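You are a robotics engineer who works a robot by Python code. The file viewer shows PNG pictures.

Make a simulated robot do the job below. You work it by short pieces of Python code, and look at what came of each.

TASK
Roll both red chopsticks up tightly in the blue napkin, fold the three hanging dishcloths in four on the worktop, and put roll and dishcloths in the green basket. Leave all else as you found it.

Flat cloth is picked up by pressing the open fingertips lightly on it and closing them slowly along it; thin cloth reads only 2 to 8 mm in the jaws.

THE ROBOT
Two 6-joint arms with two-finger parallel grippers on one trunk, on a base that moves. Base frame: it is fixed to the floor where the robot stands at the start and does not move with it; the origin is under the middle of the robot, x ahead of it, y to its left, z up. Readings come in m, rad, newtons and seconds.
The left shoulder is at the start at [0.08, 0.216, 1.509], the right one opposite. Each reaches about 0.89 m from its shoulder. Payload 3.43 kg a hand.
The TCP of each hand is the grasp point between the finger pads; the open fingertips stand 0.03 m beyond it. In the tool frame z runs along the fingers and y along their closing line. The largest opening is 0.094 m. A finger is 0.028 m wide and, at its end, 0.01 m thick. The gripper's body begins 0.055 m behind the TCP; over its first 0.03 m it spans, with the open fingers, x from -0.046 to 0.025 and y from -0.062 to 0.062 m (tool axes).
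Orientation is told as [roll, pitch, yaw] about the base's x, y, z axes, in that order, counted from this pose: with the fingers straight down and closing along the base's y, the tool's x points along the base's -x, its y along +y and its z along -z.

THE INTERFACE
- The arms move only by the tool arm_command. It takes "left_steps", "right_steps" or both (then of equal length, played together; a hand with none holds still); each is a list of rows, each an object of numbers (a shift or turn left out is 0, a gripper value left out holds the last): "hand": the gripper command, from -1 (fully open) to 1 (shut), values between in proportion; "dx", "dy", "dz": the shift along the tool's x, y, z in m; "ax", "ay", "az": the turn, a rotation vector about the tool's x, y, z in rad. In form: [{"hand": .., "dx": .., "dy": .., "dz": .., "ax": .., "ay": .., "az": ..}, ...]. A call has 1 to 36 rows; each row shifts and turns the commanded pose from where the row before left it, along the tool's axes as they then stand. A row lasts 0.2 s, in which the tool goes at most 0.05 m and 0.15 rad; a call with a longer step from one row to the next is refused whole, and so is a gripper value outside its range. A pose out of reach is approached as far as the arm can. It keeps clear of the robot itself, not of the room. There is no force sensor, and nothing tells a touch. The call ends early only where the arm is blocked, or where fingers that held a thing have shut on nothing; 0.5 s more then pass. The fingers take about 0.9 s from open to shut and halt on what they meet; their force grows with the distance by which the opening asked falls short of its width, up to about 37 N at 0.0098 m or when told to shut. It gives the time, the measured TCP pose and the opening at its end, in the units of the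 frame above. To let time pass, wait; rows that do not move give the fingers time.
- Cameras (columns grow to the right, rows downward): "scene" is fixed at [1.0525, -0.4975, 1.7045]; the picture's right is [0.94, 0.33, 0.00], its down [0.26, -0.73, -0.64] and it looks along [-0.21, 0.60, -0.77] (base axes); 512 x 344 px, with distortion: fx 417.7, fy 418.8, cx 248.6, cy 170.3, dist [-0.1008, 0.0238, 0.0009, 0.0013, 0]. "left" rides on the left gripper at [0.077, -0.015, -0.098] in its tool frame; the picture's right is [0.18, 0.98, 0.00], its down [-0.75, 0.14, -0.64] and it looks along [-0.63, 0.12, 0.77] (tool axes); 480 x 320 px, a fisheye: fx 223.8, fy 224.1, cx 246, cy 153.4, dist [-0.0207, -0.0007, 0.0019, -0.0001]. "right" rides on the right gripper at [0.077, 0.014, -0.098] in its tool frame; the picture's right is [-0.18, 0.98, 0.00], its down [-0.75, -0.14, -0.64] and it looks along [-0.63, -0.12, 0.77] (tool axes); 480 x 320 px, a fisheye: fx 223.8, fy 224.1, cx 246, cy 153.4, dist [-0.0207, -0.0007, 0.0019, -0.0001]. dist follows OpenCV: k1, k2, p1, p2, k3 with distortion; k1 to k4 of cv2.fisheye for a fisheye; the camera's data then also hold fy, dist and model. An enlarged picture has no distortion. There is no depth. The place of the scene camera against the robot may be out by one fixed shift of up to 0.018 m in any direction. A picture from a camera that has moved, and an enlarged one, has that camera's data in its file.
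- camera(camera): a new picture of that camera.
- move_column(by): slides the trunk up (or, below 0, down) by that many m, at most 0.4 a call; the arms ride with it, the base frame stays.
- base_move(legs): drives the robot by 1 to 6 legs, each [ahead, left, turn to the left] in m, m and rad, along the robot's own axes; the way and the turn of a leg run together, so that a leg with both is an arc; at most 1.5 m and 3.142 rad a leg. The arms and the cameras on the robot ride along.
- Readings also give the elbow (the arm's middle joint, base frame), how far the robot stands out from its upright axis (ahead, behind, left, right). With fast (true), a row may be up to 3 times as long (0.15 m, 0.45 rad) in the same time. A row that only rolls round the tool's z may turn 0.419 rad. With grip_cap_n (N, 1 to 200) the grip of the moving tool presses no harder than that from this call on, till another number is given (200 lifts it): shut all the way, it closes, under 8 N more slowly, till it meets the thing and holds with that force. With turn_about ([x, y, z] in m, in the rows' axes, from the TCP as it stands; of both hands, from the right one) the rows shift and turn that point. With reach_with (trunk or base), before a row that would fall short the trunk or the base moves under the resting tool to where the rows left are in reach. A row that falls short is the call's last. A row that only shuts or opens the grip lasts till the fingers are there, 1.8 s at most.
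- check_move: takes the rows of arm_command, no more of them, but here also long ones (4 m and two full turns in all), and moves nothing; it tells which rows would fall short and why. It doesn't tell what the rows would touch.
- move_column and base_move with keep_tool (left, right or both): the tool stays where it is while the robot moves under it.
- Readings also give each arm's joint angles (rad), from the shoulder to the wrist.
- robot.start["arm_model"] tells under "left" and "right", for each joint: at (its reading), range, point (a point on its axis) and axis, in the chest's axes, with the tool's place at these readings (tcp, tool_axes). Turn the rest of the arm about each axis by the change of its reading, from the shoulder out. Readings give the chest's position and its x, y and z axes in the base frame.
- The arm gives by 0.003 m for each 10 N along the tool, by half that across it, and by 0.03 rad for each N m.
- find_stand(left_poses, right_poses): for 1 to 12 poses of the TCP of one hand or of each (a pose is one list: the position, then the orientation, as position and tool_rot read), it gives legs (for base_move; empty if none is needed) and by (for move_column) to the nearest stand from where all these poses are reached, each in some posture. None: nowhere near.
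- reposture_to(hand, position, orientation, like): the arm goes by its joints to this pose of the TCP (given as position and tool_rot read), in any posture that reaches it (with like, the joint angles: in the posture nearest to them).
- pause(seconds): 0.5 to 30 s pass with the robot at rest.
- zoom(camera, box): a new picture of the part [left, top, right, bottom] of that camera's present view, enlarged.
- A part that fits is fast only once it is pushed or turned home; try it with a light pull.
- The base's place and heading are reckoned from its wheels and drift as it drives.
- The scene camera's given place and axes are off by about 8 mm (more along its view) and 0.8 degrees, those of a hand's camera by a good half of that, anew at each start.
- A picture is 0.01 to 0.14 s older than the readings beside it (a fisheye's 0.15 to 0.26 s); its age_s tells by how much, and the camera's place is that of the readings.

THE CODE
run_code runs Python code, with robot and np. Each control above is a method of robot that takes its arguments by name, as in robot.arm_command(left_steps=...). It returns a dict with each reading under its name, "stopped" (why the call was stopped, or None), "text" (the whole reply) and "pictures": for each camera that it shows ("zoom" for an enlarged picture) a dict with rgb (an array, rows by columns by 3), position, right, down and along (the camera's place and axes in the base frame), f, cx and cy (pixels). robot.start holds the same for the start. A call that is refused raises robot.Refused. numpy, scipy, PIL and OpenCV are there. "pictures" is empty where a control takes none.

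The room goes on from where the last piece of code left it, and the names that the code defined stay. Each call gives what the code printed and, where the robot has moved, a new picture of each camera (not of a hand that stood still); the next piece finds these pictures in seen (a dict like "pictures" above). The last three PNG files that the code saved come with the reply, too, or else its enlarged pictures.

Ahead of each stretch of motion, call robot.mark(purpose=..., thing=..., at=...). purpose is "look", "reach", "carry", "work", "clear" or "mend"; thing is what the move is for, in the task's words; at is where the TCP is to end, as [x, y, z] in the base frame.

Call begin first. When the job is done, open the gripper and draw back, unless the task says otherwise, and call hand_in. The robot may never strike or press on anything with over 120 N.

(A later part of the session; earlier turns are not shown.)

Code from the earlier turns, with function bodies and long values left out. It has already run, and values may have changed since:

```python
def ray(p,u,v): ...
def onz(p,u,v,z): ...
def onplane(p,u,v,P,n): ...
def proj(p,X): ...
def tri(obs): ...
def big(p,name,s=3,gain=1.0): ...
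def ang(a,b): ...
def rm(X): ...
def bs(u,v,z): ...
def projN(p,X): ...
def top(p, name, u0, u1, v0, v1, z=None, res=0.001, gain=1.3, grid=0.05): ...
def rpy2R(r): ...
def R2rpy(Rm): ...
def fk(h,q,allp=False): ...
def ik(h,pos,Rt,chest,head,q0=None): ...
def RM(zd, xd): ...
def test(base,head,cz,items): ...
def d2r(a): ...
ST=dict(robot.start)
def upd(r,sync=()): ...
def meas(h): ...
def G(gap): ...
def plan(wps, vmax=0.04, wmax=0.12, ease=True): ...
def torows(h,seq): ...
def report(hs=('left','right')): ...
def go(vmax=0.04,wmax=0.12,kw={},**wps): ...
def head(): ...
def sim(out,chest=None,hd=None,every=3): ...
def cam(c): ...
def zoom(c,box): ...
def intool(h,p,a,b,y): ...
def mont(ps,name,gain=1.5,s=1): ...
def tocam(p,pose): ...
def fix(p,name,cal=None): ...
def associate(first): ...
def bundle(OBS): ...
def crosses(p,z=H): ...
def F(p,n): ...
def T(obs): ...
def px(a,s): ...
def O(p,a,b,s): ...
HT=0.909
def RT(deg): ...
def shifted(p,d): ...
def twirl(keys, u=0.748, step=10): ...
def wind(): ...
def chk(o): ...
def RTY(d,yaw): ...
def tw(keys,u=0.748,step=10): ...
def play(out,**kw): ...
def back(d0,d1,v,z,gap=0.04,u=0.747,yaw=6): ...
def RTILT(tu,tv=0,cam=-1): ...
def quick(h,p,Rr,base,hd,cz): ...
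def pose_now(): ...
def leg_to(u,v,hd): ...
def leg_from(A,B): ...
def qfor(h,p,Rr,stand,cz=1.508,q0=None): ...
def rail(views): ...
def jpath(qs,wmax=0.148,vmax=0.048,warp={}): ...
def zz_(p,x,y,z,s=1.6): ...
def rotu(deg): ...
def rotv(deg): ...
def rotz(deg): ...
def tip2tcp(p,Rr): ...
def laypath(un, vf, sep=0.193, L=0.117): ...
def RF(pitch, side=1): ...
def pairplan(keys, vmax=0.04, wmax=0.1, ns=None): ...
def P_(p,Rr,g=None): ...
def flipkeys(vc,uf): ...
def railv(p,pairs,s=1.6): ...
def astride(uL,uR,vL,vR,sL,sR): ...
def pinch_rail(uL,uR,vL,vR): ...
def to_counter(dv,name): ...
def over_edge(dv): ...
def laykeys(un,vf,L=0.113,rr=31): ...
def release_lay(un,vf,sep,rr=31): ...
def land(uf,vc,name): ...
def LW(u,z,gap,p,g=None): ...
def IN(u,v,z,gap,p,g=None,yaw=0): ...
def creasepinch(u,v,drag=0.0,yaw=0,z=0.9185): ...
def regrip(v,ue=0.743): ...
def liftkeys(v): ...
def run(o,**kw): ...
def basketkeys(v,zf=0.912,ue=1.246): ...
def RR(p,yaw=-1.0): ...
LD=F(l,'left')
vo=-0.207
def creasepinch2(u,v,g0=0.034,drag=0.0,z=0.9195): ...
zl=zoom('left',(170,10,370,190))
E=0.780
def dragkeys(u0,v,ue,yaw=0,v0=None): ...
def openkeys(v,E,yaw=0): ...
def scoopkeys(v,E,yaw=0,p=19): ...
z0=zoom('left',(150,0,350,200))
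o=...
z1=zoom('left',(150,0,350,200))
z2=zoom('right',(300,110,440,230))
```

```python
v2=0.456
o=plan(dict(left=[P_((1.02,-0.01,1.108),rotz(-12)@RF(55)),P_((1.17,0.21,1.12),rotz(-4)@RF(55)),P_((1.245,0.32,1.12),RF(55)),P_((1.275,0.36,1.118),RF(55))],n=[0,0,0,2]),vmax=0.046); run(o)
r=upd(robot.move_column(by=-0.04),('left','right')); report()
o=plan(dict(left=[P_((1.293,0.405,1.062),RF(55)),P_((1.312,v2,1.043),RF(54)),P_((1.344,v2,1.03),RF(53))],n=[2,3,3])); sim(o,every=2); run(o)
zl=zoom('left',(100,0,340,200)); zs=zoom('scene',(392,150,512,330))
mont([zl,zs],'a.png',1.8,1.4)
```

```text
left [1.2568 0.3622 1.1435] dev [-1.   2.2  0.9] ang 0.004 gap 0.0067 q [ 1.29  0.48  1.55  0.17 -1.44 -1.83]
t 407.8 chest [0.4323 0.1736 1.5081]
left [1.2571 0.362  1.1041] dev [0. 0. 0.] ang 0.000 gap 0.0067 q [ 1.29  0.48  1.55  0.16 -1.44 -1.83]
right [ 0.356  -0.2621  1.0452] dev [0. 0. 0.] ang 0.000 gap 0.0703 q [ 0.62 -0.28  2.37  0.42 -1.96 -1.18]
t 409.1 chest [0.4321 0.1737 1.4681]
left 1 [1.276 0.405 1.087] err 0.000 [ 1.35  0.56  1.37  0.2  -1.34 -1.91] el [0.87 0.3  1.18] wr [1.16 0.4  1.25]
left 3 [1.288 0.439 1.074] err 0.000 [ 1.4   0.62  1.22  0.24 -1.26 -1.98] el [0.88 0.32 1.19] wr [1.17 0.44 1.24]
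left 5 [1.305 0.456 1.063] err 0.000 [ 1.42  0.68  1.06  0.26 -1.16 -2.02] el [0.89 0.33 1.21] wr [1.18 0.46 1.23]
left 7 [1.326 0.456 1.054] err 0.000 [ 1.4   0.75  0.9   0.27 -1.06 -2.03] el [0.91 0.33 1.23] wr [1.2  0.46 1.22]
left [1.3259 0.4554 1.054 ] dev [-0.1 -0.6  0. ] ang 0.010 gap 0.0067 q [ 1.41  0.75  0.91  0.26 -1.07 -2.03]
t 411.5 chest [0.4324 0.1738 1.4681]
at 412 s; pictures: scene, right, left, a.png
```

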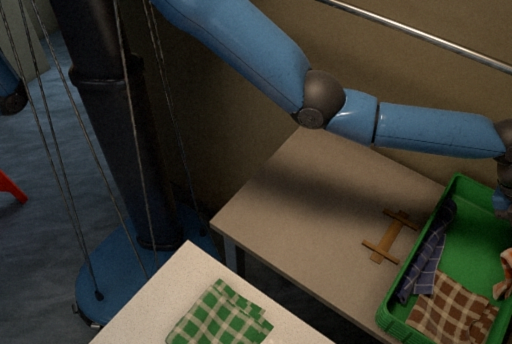

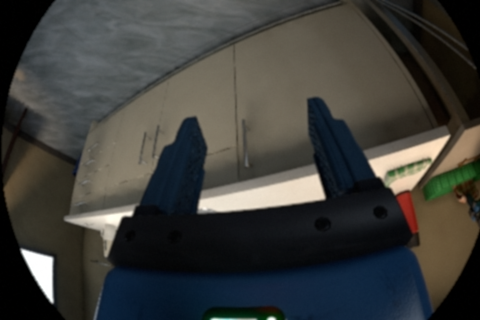

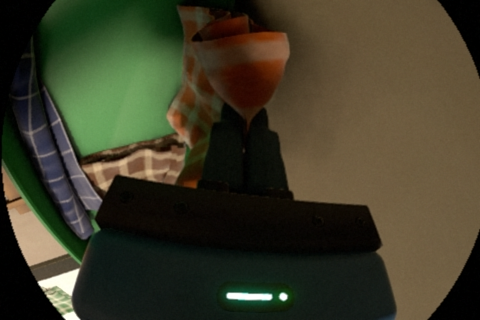

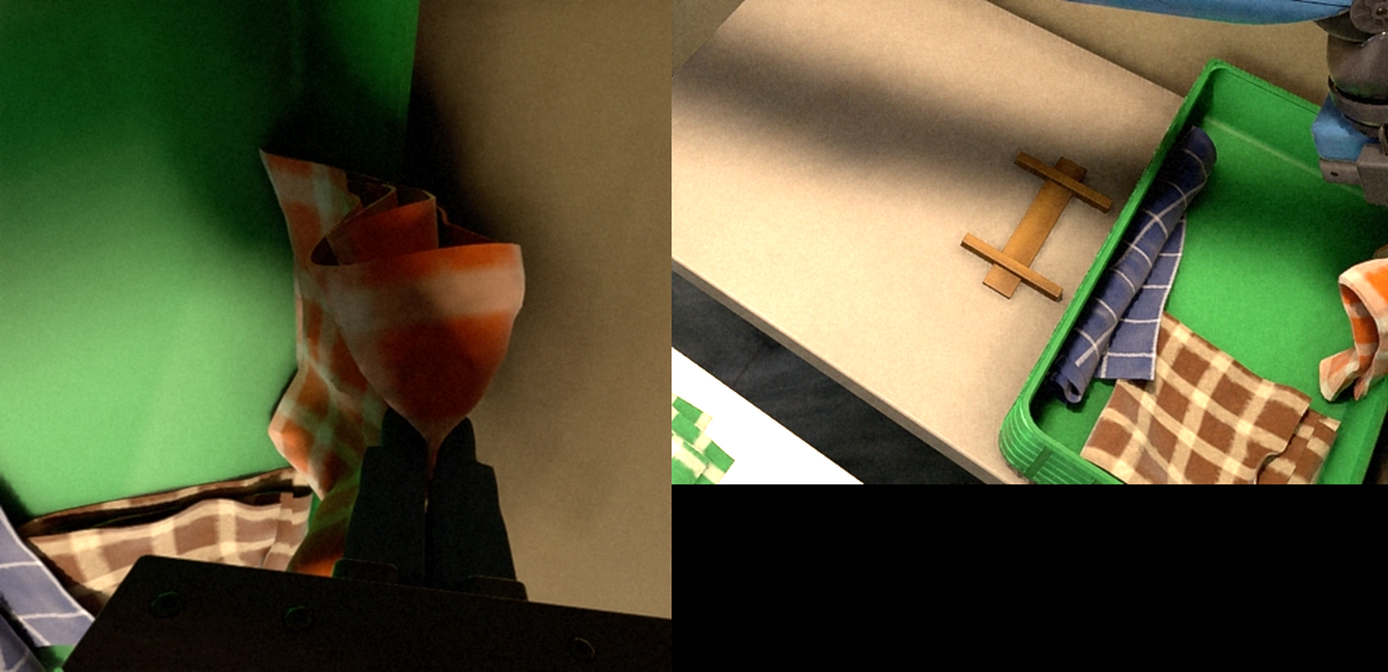

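```python
K=[P_((1.325,v2,1.020),RF(54)),P_((1.295,v2,1.004),RF(59)),P_((1.268,v2,0.979),RF(67)),P_((1.250,v2,0.951),RF(75)),P_((1.246,v2,0.928),RF(80))]
o=plan(dict(left=K,n=[2,2,2,2,2])); run(o)
zl=zoom('left',(130,0,400,220)); zs=zoom('scene',(392,150,512,330))
mont([zl,zs],'a.png',1.8,1.4)
```

```text
left [1.2399 0.4557 0.9576] dev [-0.9 -0.3  0.1] ang 0.005 gap 0.0067 q [ 1.41  0.81  0.61  0.07 -1.26 -1.99]
t 414.2 chest [0.4322 0.1737 1.4681]
at 414 s; pictures: scene, left, a.png
```

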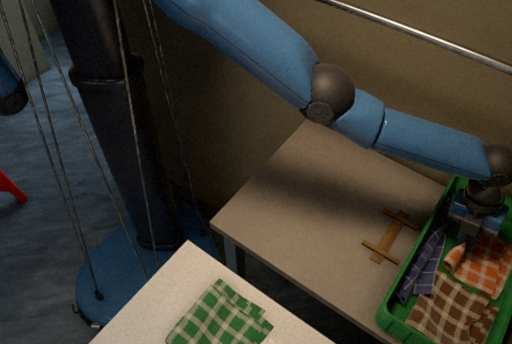

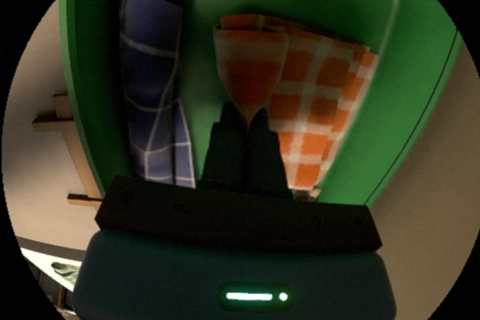

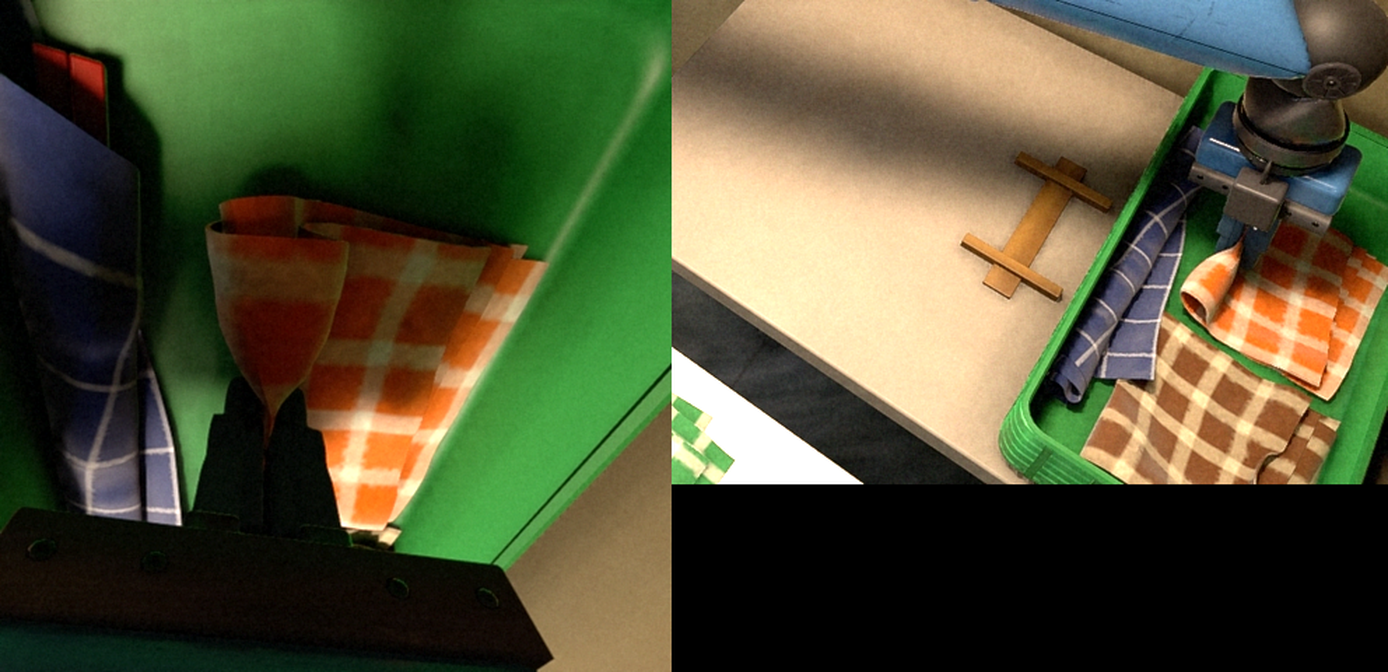

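```python
robot.mark(purpose='clear',thing='orange dishcloth',at=list(bs(1.22,v2,1.05)))
o=plan(dict(left=[P_((1.246,v2,0.920),RF(80),G(0.012)),P_((1.246,v2,0.9185),RF(80),G(0.022)),P_((1.247,v2,0.9175),RF(80),G(0.032)),P_((1.249,v2,0.917),RF(80)),P_((1.251,v2,0.917),RF(80)),P_((1.251,v2,0.919),RF(80))],n=[1]*6)); run(o)
o=plan(dict(left=[P_((1.248,v2,0.932),RF(80)),P_((1.236,v2,0.950),RF(79)),P_((1.228,v2,0.985),RF(78)),P_((1.222,v2-0.01,1.02),RF(78))],n=[1,2,1,2])); run(o,grip_cap_n=200)
l=cam('left'); L9=F(l,'left'); zl=zoom('left',(110,0,400,220)); zs=zoom('scene',(380,165,512,344)); ZS=shifted(F(zs,'scene'),(0.003,0,0))
mont([zl,zs],'a.png',2.0,1.4)
mont([top(F(zl,'left'),None,1.14,1.40,0.30,0.60,0.922,gain=2.2),top(ZS,None,1.14,1.40,0.20,0.60,0.922,gain=2.0)],'b.png',1,2.0)
```

```text
left [1.2448 0.4559 0.9487] dev [-0.9 -0.1  0.2] ang 0.007 gap 0.0317 q [ 1.4   0.87  0.45  0.07 -1.17 -1.99]
t 415.7 chest [0.4323 0.1737 1.4681]
left [1.215  0.4456 1.0493] dev [-0.8 -0.4 -0. ] ang 0.008 gap 0.0315 q [ 1.41  0.64  1.2   0.08 -1.66 -1.96]
t 417.3 chest [0.4325 0.1734 1.4681]
at 417 s; pictures: scene, left, a.png, b.png
```

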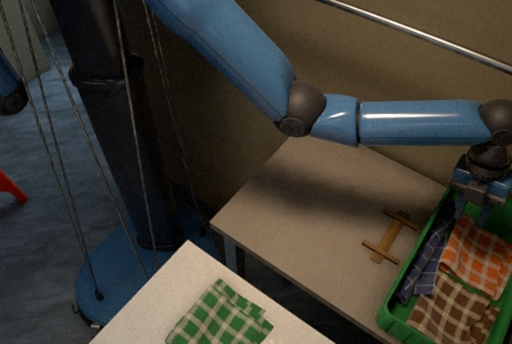

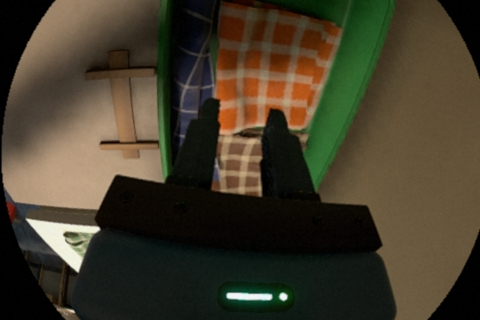

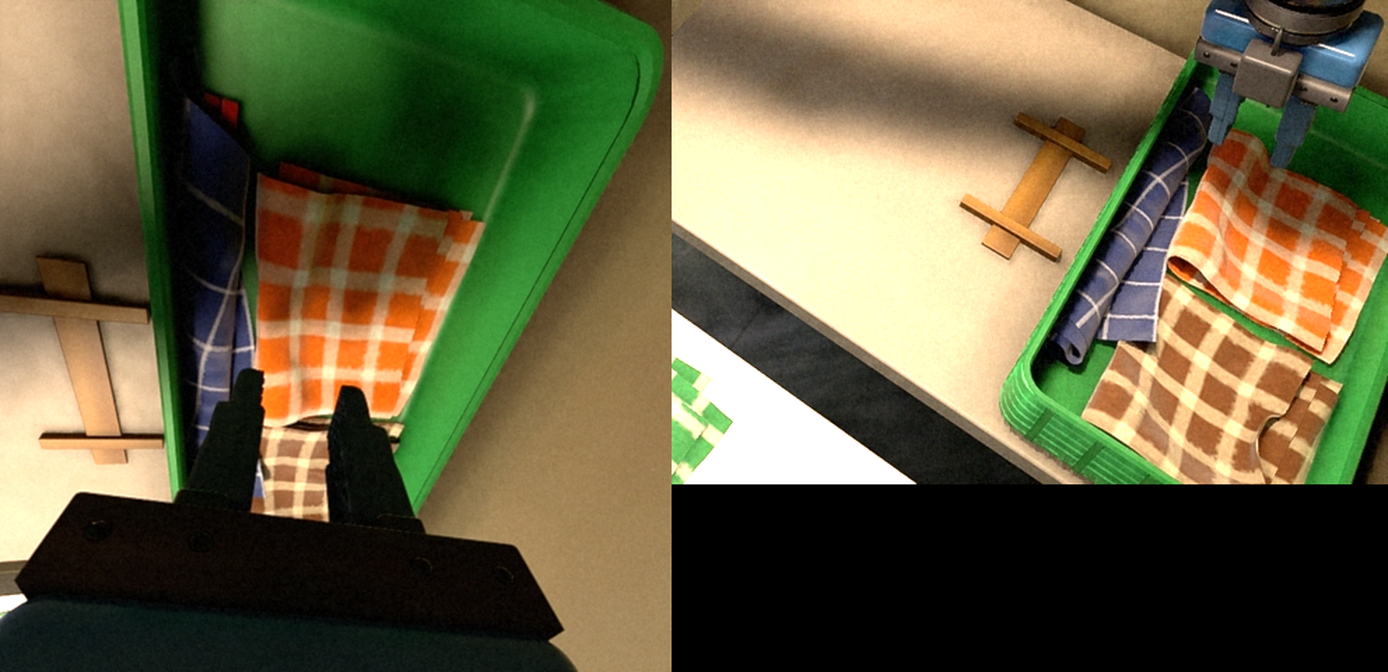

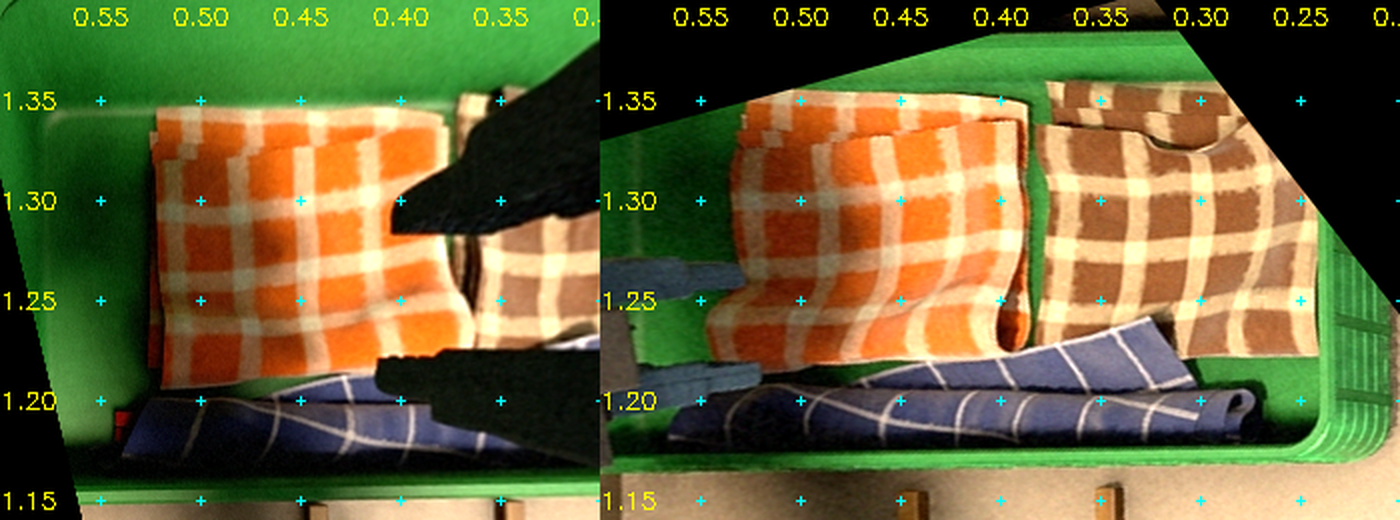

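```python
robot.mark(purpose='mend',thing='orange dishcloth',at=list(bs(1.286,0.447,0.95)))
vm=0.447
o=plan(dict(left=[P_((1.265,vm,0.965),RF(70),G(0.004)),P_((1.279,vm,0.934),RF(67)),P_((1.280,vm,0.9215),RF(66)),P_((1.298,vm,0.9215),RF(66))],n=[3,2,2,3])); run(o)
o=plan(dict(left=[P_((1.296,vm,0.94),RF(67)),P_((1.255,0.41,1.0),RF(70),G(0.015)),P_((1.20,0.34,1.03),RF(72),G(0.03))],n=[1,2,2])); 
robot.mark(purpose='reach',thing='green dishcloth',at=list(bs(0.89,0.015,0.947)))
vgn=0.016
o=plan(dict(left=[P_((1.296,vm,0.94),RF(67)),P_((1.255,0.41,1.0),RF(70),G(0.015)),P_((1.18,0.31,1.025),RF(73),G(0.03)),P_((1.02,0.12,1.01),rotz(-3)@RF(74),G(0.038)),IN(0.915,vgn,0.96,0.038,77)],n=[1,2,0,0,4]),vmax=0.046); run(o)
l=cam('left'); LD=F(l,'left'); zs=zoom('scene',(380,165,512,344)); ZS=shifted(F(zs,'scene'),(0.003,0,0))
print([zz_(LD,x,y,HT,1).round(4) for x,y in ((107,10),(109,80))])
mont([l,zs],'a.png',1.4,1.4)
mont([top(LD,None,0.74,1.08,-0.12,0.14,HT+0.012,gain=1.1),top(ZS,None,1.14,1.40,0.20,0.60,0.922,gain=2.0)],'b.png',1,2.0)
```

```text
left [1.285  0.4472 0.9504] dev [-0.8  0.2  1.5] ang 0.005 gap 0.0032 q [ 1.4   0.82  0.51  0.19 -0.96 -2.04]
t 419.7 chest [0.4316 0.1735 1.4681]
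left [0.8894 0.0152 0.9857] dev [-0.3 -0.8  0.7] ang 0.003 gap 0.037 q [ 0.17 -0.19  2.13 -0.17 -1.78 -0.78]
t 423.7 chest [0.4324 0.1738 1.4681]
[array([0.7921, 0.0826, 0.909 ]), array([0.7924, 0.0244, 0.909 ])]
at 424 s; pictures: scene, left, a.png, b.png
```

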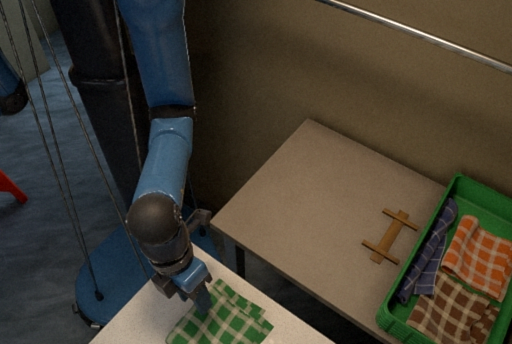

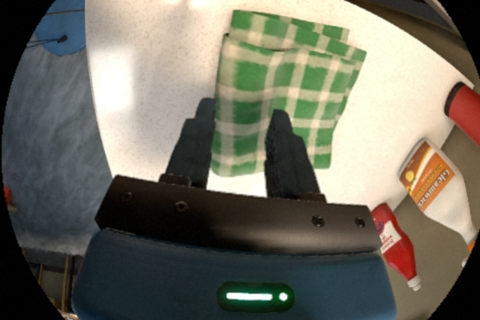

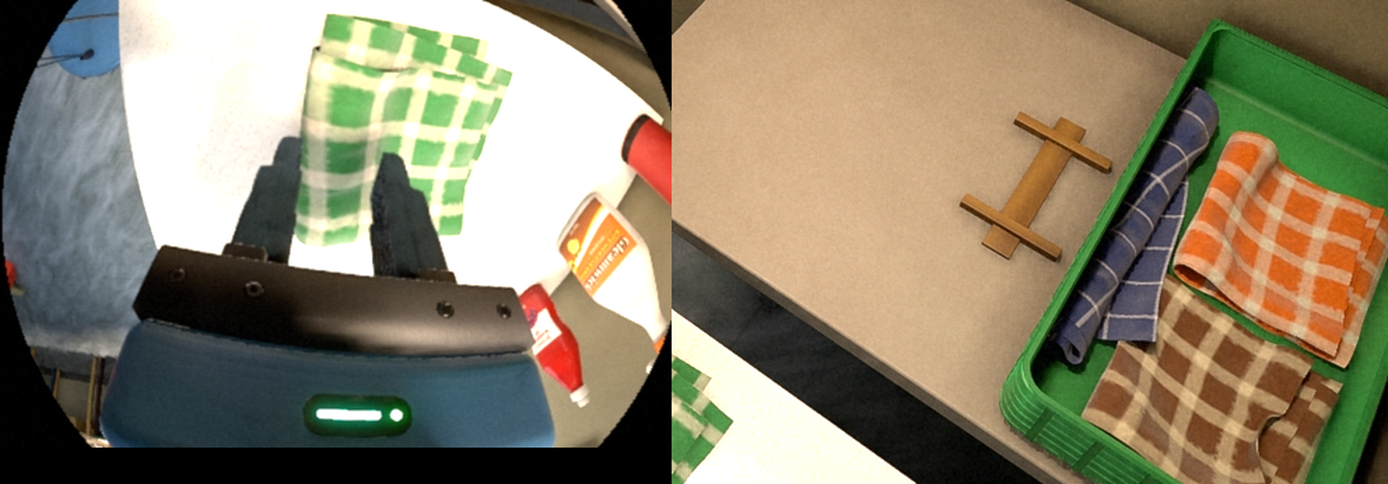

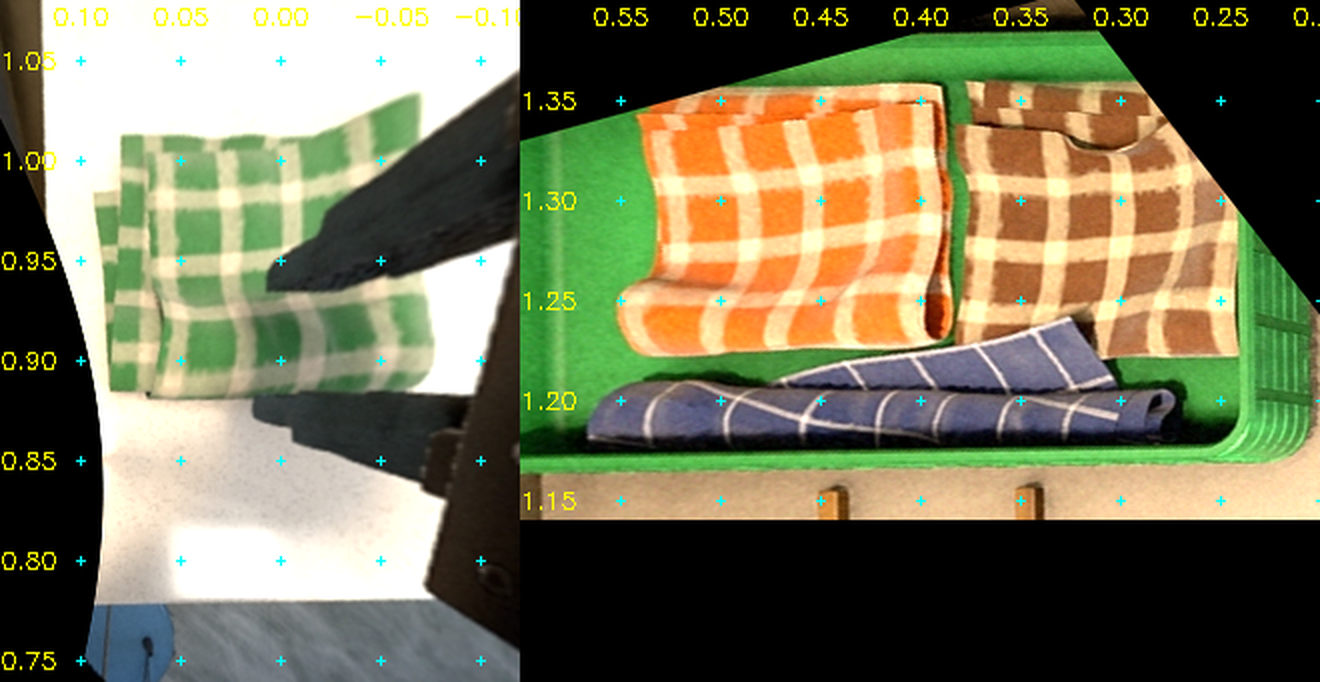

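```python
print([zz_(LD,x,y,HT,1).round(4) for x,y in ((86,10),(88,80),(100,160))])
E=0.774; vgn=0.008
def test_keys(K):
    return robot.check_move(left_steps=torows('left',[(bs(*p),R_,0.0) for p,R_,g in K if p is not None]))['text']
for ve,yaw in ((vgn,0),(vgn,8),(-0.02,8),(-0.035,12),(-0.05,15)):
    K=[IN(0.907,vgn,0.921,0.034,79)]+dragkeys(0.904,ve,E-0.028,yaw,vgn)+openkeys(ve,E,yaw)+scoopkeys(ve,E,yaw)
    print(ve,yaw,test_keys(K)[:260])
for du in (-0.06,-0.09,-0.12):
    q=np.array(ST['left_joint angles']); out=[]
    for p,R_,g in dragkeys(0.904,vgn,E-0.028)+openkeys(vgn,E)[-1:]:
        q,e,P=ik('left',bs(*p),R_,bs(0.432+du,0.174,1.468),head(),q); out.append((round(e,3),q[0].round(2),q[5].round(2)))
    print(du,out)
```

```text
[array([0.7739, 0.0848, 0.909 ]), array([0.7723, 0.0257, 0.909 ]), array([ 0.767 , -0.0629,  0.909 ])]
0.008 0 left hand would fall short: row 5, 6, 7, 8, 9 (row 5: the arm would meet the robot's body; short by 0.003 m and 0.017 rad; another posture of the arm reaches the last pose; with reach_with the robot looks for a place from which the rows are in reach)
0.008 8 left hand would fall short: row 5, 6, 7, 8, 9 (row 5: joint 5 at its end (1 is at the shoulder); short by 0.007 m and 0.035 rad; another posture of the arm reaches the last pose; with reach_with the robot looks for a place from which the rows are in reach)
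-0.02 8 every row is in reach
-0.035 12 left hand would fall short: row 5, 6, 7, 8 (row 5: joint 5 at its end (1 is at the shoulder); short by 0.004 m and 0.017 rad; another posture of the arm reaches the last pose; with reach_with the robot looks for a place from which the rows are in reach)
-0.05 15 left hand would fall short: row 5, 6, 7, 8 (row 5: joint 5 at its end (1 is at the shoulder); short by 0.008 m and 0.052 rad; another posture of the arm reaches the last pose; with reach_with the robot looks for a place from which the rows are in reach)
-0.06 [(0.0, np.float64(0.3), np.float64(-1.72)), (0.0, np.float64(0.05), np.float64(-1.51)), (0.0, np.float64(-0.47), np.float64(-1.51)), (0.0, np.float64(-0.87), np.float64(-1.76)), (0.0, np.float64(-0.79), np.float64(-1.68))]
-0.09 [(0.0, np.float64(0.35), np.float64(-1.71)), (0.0, np.float64(0.14), np.float64(-1.49)), (0.0, np.float64(-0.33), np.float64(-1.41)), (0.0, np.float64(-0.74), np.float64(-1.64)), (0.0, np.float64(-0.65), np.float64(-1.56))]
-0.12 [(0.0, np.float64(0.4), np.float64(-1.69)), (0.0, np.float64(0.21), np.float64(-1.47)), (0.0, np.float64(-0.2), np.float64(-1.33)), (0.0, np.float64(-0.6), np.float64(-1.52)), (0.0, np.float64(-0.52), np.float64(-1.43))]
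at 424 s; pictures: scene
```

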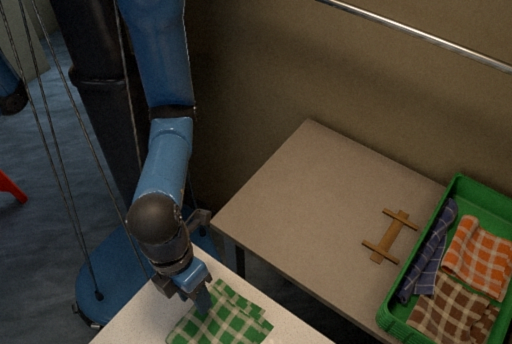

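```python
E=0.7735
for ve,yaw in ((-0.018,5),(-0.02,6),(-0.02,8)):
    K=[IN(0.907,vgn,0.921,0.034,79)]+dragkeys(0.904,ve,E-0.028,yaw,vgn)+openkeys(ve,E,yaw)+scoopkeys(ve,E,yaw)
    t=test_keys(K); print(ve,yaw,t[:80])
    if 'every row' in t: break
o=plan(dict(left=[IN(0.906,vgn,0.940,0.035,78),IN(0.906,vgn,0.921,0.035,79)]+creasepinch2(0.906,vgn,0.035),n=[2,2]+[1]*7)); run(o,grip_cap_n=25)
z0=zoom('left',(170,10,370,190))
assert ST['left_finger_gap']>0.0025
robot.mark(purpose='work',thing='green dishcloth',at=list(bs(0.718,ve,0.933)))
o=plan(dict(left=dragkeys(0.903,ve,E-0.028,yaw,vgn),n=[1,3,3,3])); run(o)
robot.mark(purpose='reach',thing='green dishcloth',at=list(bs(0.742,ve,0.922)))
o=plan(dict(left=openkeys(ve,E,yaw),n=[1,1,1,1,2])); run(o)
z1=zoom('left',(150,0,350,200)); z2=zoom('scene',(70,250,220,344))
mont([z0,z1,z2],'a.png',1.3,1.0)
```

```text
-0.018 5 every row is in reach
left [0.8997 0.0072 0.9513] dev [-0.1 -0.8  1.3] ang 0.004 gap 0.0034 q [ 0.23 -0.13  1.97 -0.08 -1.76 -0.81]
t 426.6 chest [0.4317 0.1737 1.4681]
left [ 0.7172 -0.0218  0.9339] dev [-0.7 -1.4  1.2] ang 0.005 gap 0.0027 q [-1.02 -0.15  1.55 -1.04 -1.99  0.4 ]
t 429.3 chest [0.4317 0.173  1.4681]
left [ 0.7433 -0.0217  0.9212] dev [ 0.2 -1.2  0.9] ang 0.009 gap 0.072 q [-0.96 -0.14  1.45 -1.11 -1.92  0.42]
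t 430.9 chest [0.4323 0.1736 1.4681]
at 431 s; pictures: scene, left, a.png
```

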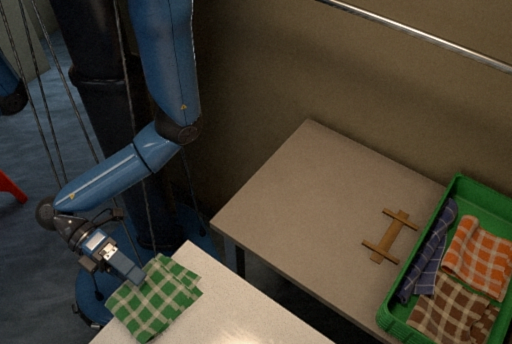

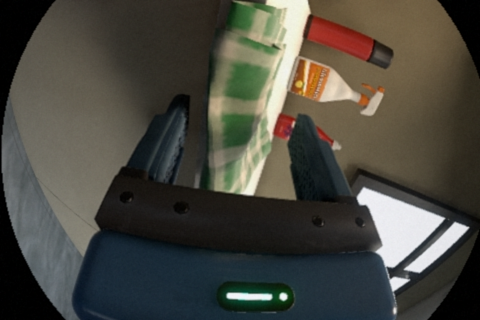

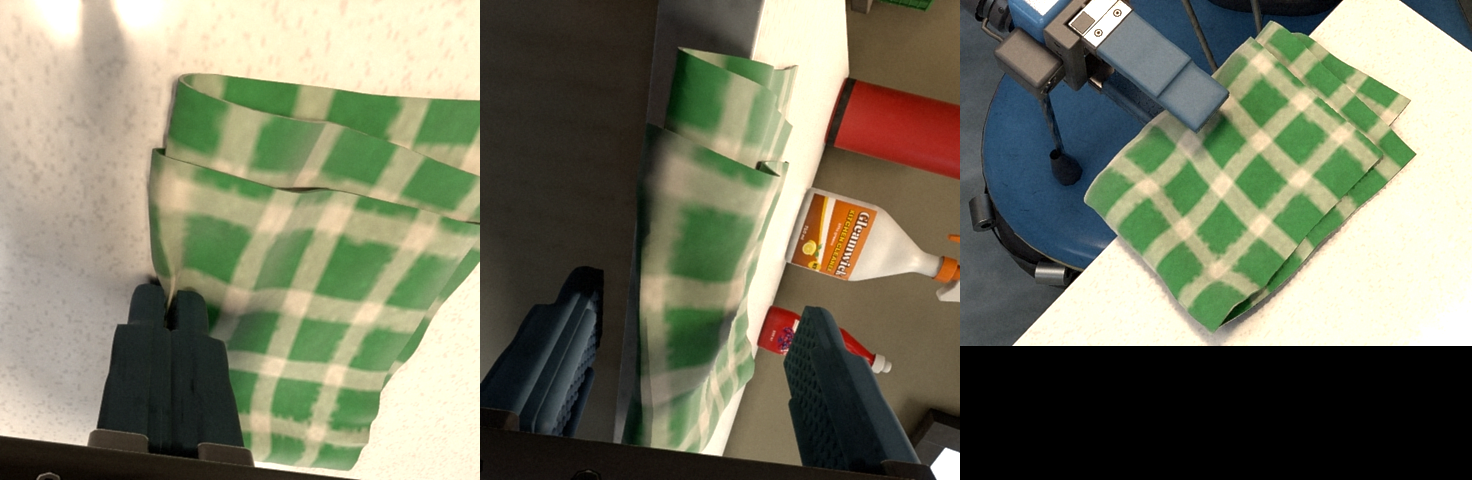

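```python
o=plan(dict(left=scoopkeys(ve,E,yaw),n=[1,1,1,2,3,1])); run(o,grip_cap_n=30)
z0=zoom('left',(150,0,350,200)); z2=zoom('scene',(70,250,220,344)); print(ST['left_finger_gap'])
if ST['left_finger_gap']>0.005:
    robot.mark(purpose='carry',thing='green dishcloth',at=list(bs(1.25,0.44,0.975)))
    Y=rotz(yaw)
    o=plan(dict(left=[P_((0.776,ve,0.945),Y@RF(28)),P_((0.798,ve+0.002,0.985),Y@RF(41)),P_((0.838,ve+0.005,1.02),rotz(2)@RF(49)),P_((0.91,ve+0.02,1.07),rotz(-6)@RF(52))],n=[2,2,2,3])); run(o)
z1=zoom('left',(150,0,350,200)); z3=zoom('scene',(100,200,280,344))
mont([z0,z2],'a.png',1.3,1.3); mont([z1,z3],'b.png',1.3,1.3)
```

```text
left [ 0.7424 -0.0221  0.9259] dev [ 0.1 -1.6  0.6] ang 0.005 gap 0.0038 q [-0.96 -0.15  1.48 -1.1  -1.92  0.4 ]
t 433.2 chest [0.4322 0.1734 1.4681]
0.0038
at 433 s; pictures: scene, left, a.png, b.png
```

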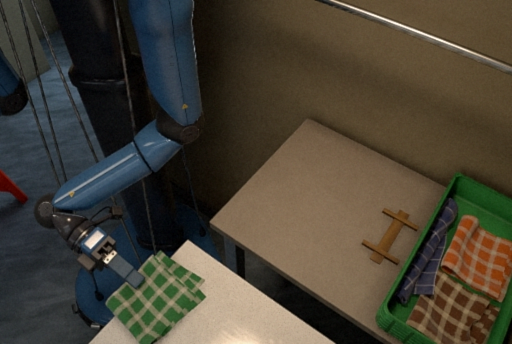

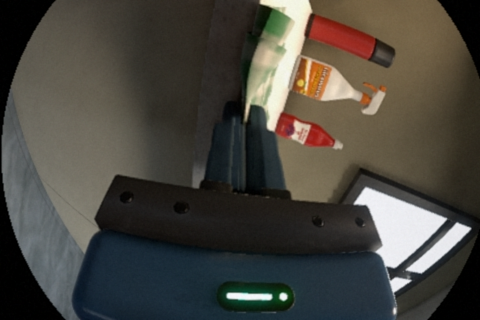

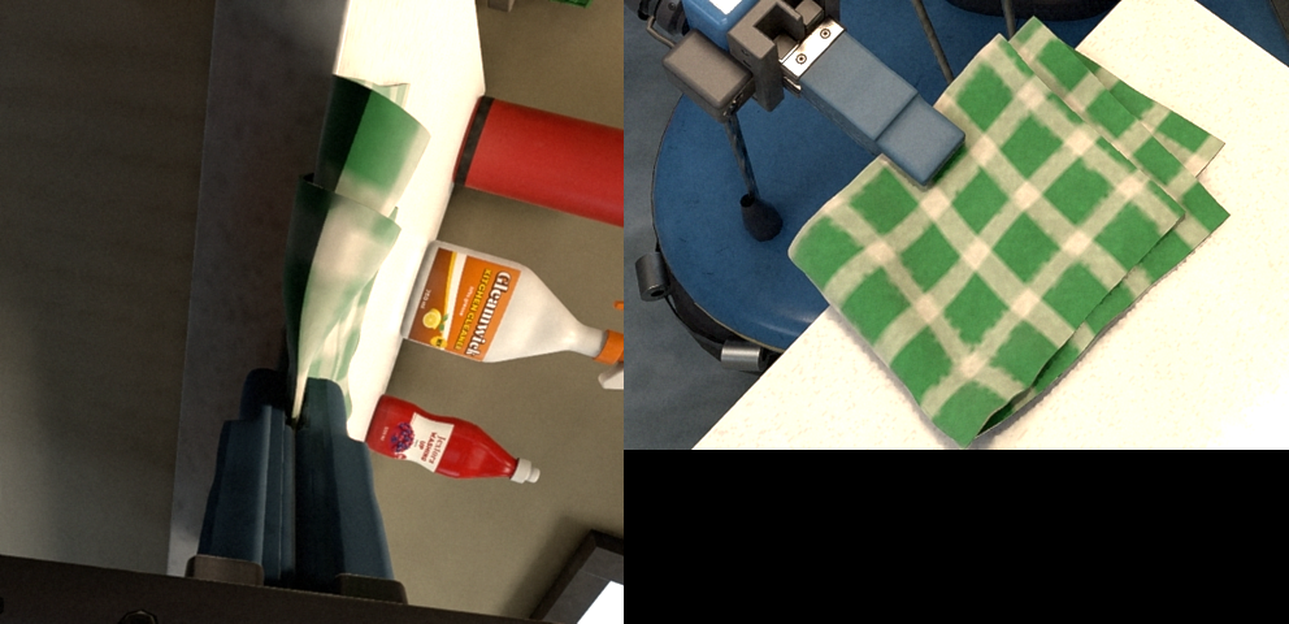

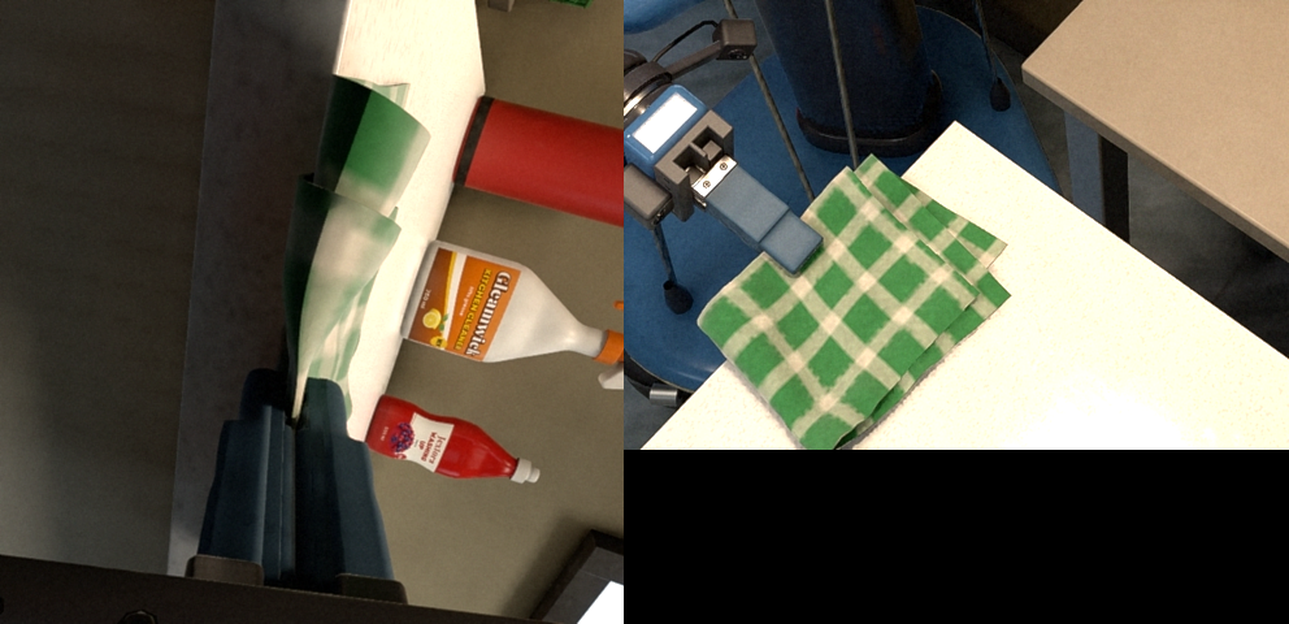

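```python
robot.mark(purpose='carry',thing='green dishcloth',at=list(bs(1.25,0.44,0.975)))
Y=rotz(yaw)
o=plan(dict(left=[P_((0.776,ve,0.945),Y@RF(28)),P_((0.798,ve+0.002,0.985),Y@RF(41)),P_((0.838,ve+0.005,1.02),rotz(2)@RF(49)),P_((0.91,ve+0.02,1.07),rotz(-6)@RF(52))],n=[2,2,2,3])); run(o)
z1=zoom('left',(150,0,350,200)); z3=zoom('scene',(100,200,280,344))
mont([z1,z3],'b.png',1.3,1.3)
```

```text
left [0.8925 0.0029 1.0944] dev [ 0.8 -1.   0.8] ang 0.006 gap 0.0036 q [-0.08 -0.24  2.41 -0.55 -1.73 -0.8 ]
t 435.6 chest [0.4326 0.1733 1.4681]
at 436 s; pictures: scene, left, b.png
```

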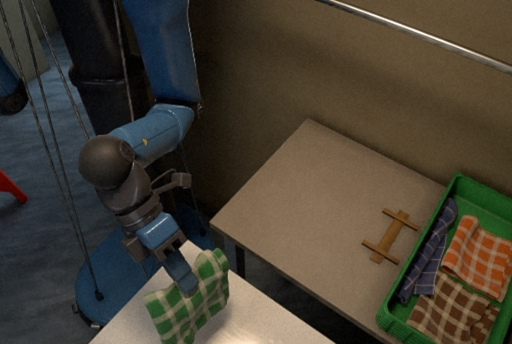

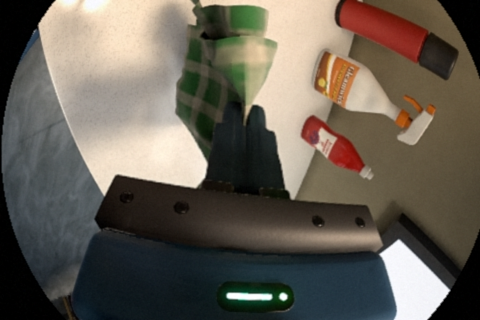

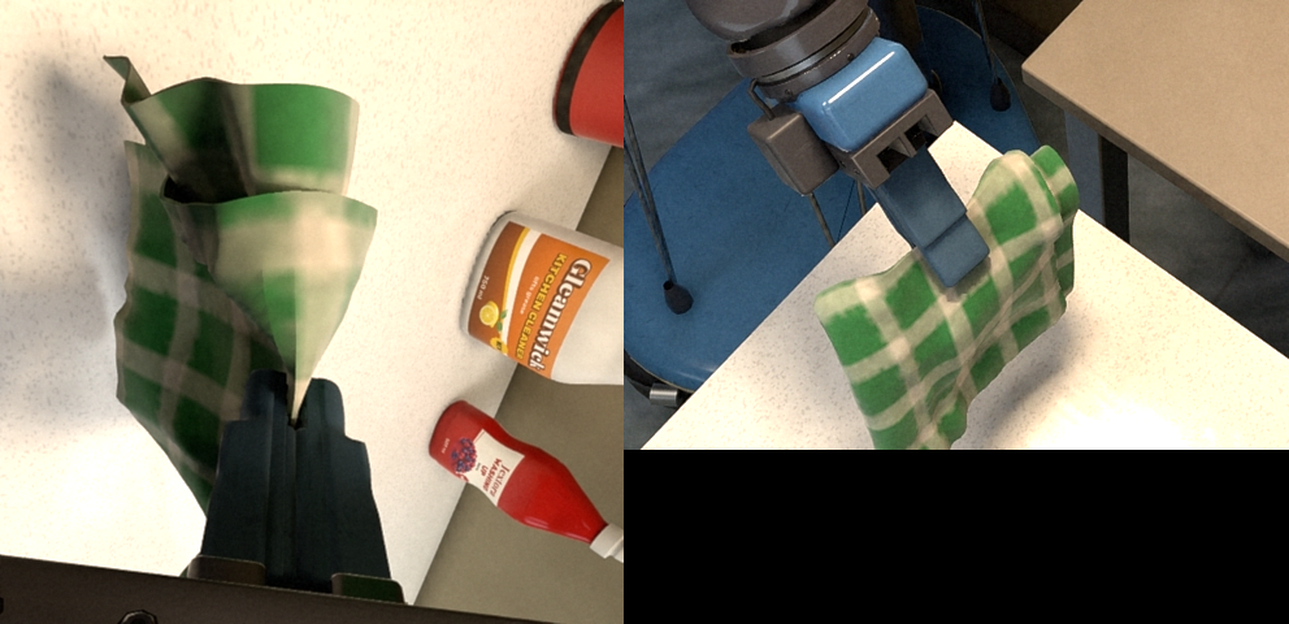

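```python
v3=0.448
o=plan(dict(left=[P_((1.03,0.085,1.115),rotz(-8)@RF(53)),P_((1.16,0.23,1.13),rotz(-2)@RF(54)),P_((1.245,0.33,1.125),RF(55)),P_((1.283,0.385,1.09),RF(55)),P_((1.308,0.43,1.066),RF(54)),P_((1.343,v3,1.054),RF(53))],n=[0,0,0,2,2,3]),vmax=0.044); run(o)
zl=zoom('left',(100,0,340,200)); zs=zoom('scene',(392,150,512,330))
mont([zl,zs],'a.png',1.8,1.4)
```

```text
left [1.3245 0.4475 1.078 ] dev [-0.4 -0.5  0. ] ang 0.008 gap 0.0036 q [ 1.4   0.73  1.01  0.25 -1.15 -1.99]
t 441.0 chest [0.4323 0.1735 1.4681]
at 441 s; pictures: scene, left, a.png
```

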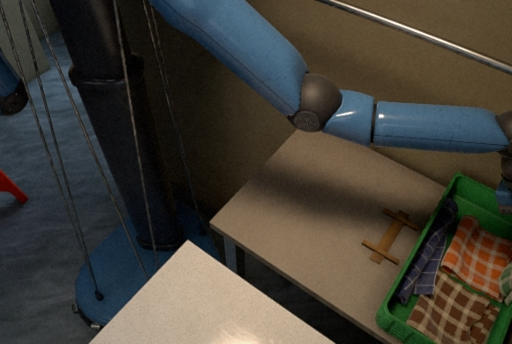

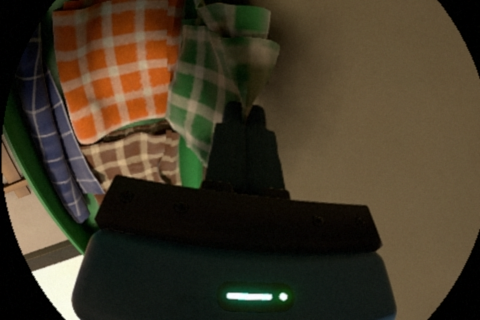

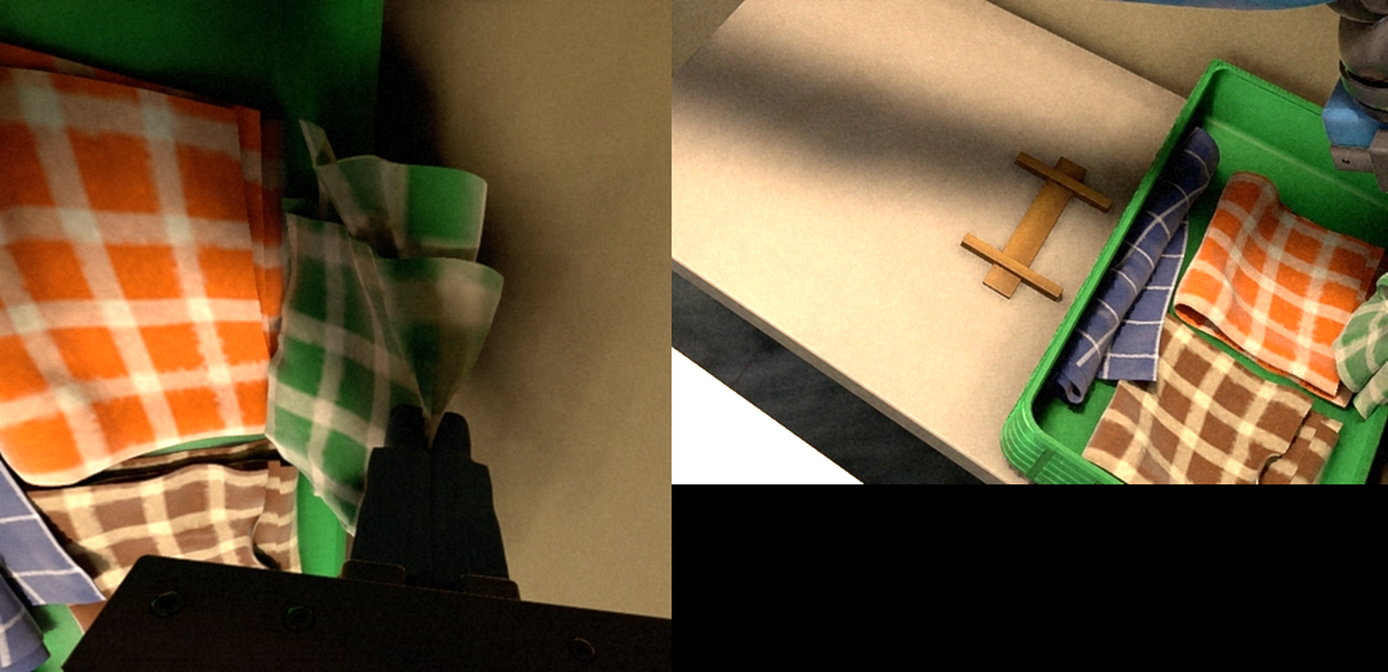

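```python
K=[P_((1.331,v3,1.036),RF(54)),P_((1.298,v3,1.016),RF(59)),P_((1.268,v3,0.991),RF(66)),P_((1.247,v3,0.966),RF(73)),P_((1.239,v3,0.946),RF(76))]
o=plan(dict(left=K,n=[2,2,2,2,2])); run(o)
zl=zoom('left',(130,0,400,220)); zs=zoom('scene',(392,170,512,320))
mont([zl,zs],'a.png',1.8,1.4)
```

```text
left [1.2315 0.4474 0.9752] dev [-0.2 -0.6  0.1] ang 0.006 gap 0.0036 q [ 1.41  0.66  0.93  0.09 -1.36 -1.98]
t 443.5 chest [0.4325 0.1737 1.4681]
at 443 s; pictures: scene, left, a.png
```

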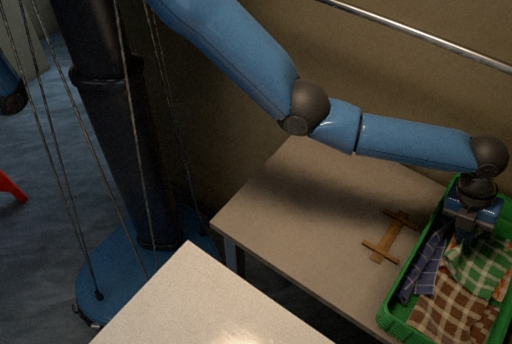

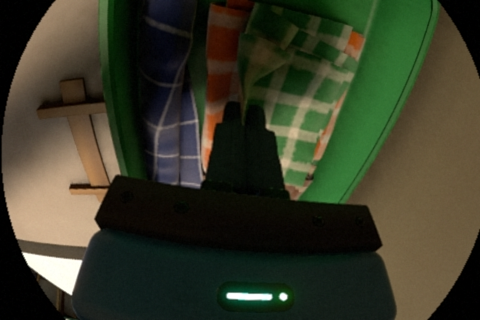

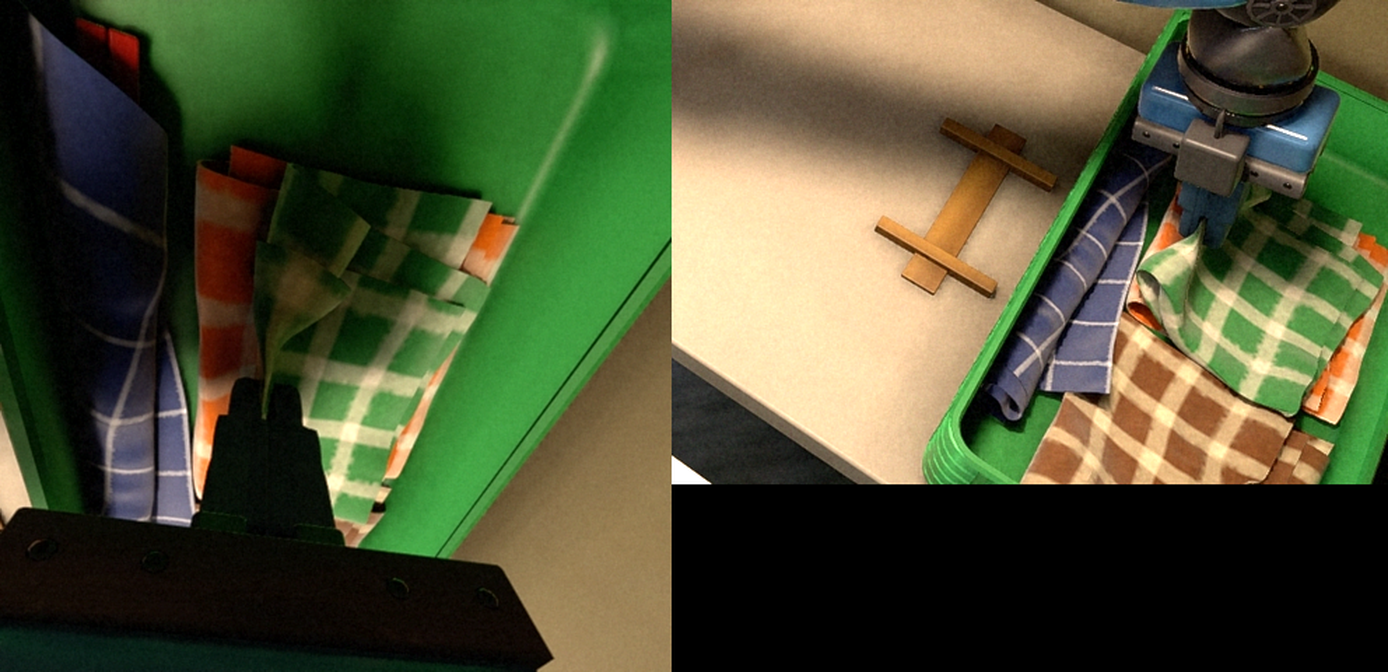

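```python
robot.mark(purpose='clear',thing='green dishcloth',at=list(bs(1.2,0.41,1.06)))
o=plan(dict(left=[P_((1.239,v3,0.945),RF(76),G(0.016)),P_((1.237,v3,0.946),RF(76),G(0.03)),P_((1.234,v3,0.948),RF(76)),P_((1.232,v3,0.951),RF(76)),P_((1.224,v3,0.968),RF(76)),P_((1.218,v3-0.01,0.998),RF(77)),P_((1.212,0.405,1.025),RF(80))],n=[1,1,1,1,2,1,2])); run(o,grip_cap_n=200)
l=cam('left'); zl=zoom('left',(110,0,400,220)); zs=zoom('scene',(380,165,512,344)); ZS=shifted(F(zs,'scene'),(0.003,0,0))
mont([zl,zs],'a.png',2.0,1.4)
mont([top(F(zl,'left'),None,1.14,1.40,0.22,0.60,0.932,gain=2.2),top(ZS,None,1.14,1.40,0.20,0.60,0.932,gain=2.0)],'b.png',1,2.0)
```

```text
left [1.2063 0.4034 1.055 ] dev [-0.5 -1.6  0.5] ang 0.007 gap 0.0296 q [ 1.34  0.59  1.32  0.05 -1.74 -1.89]
t 445.7 chest [0.4324 0.1732 1.4681]
at 446 s; pictures: scene, left, a.png, b.png
```

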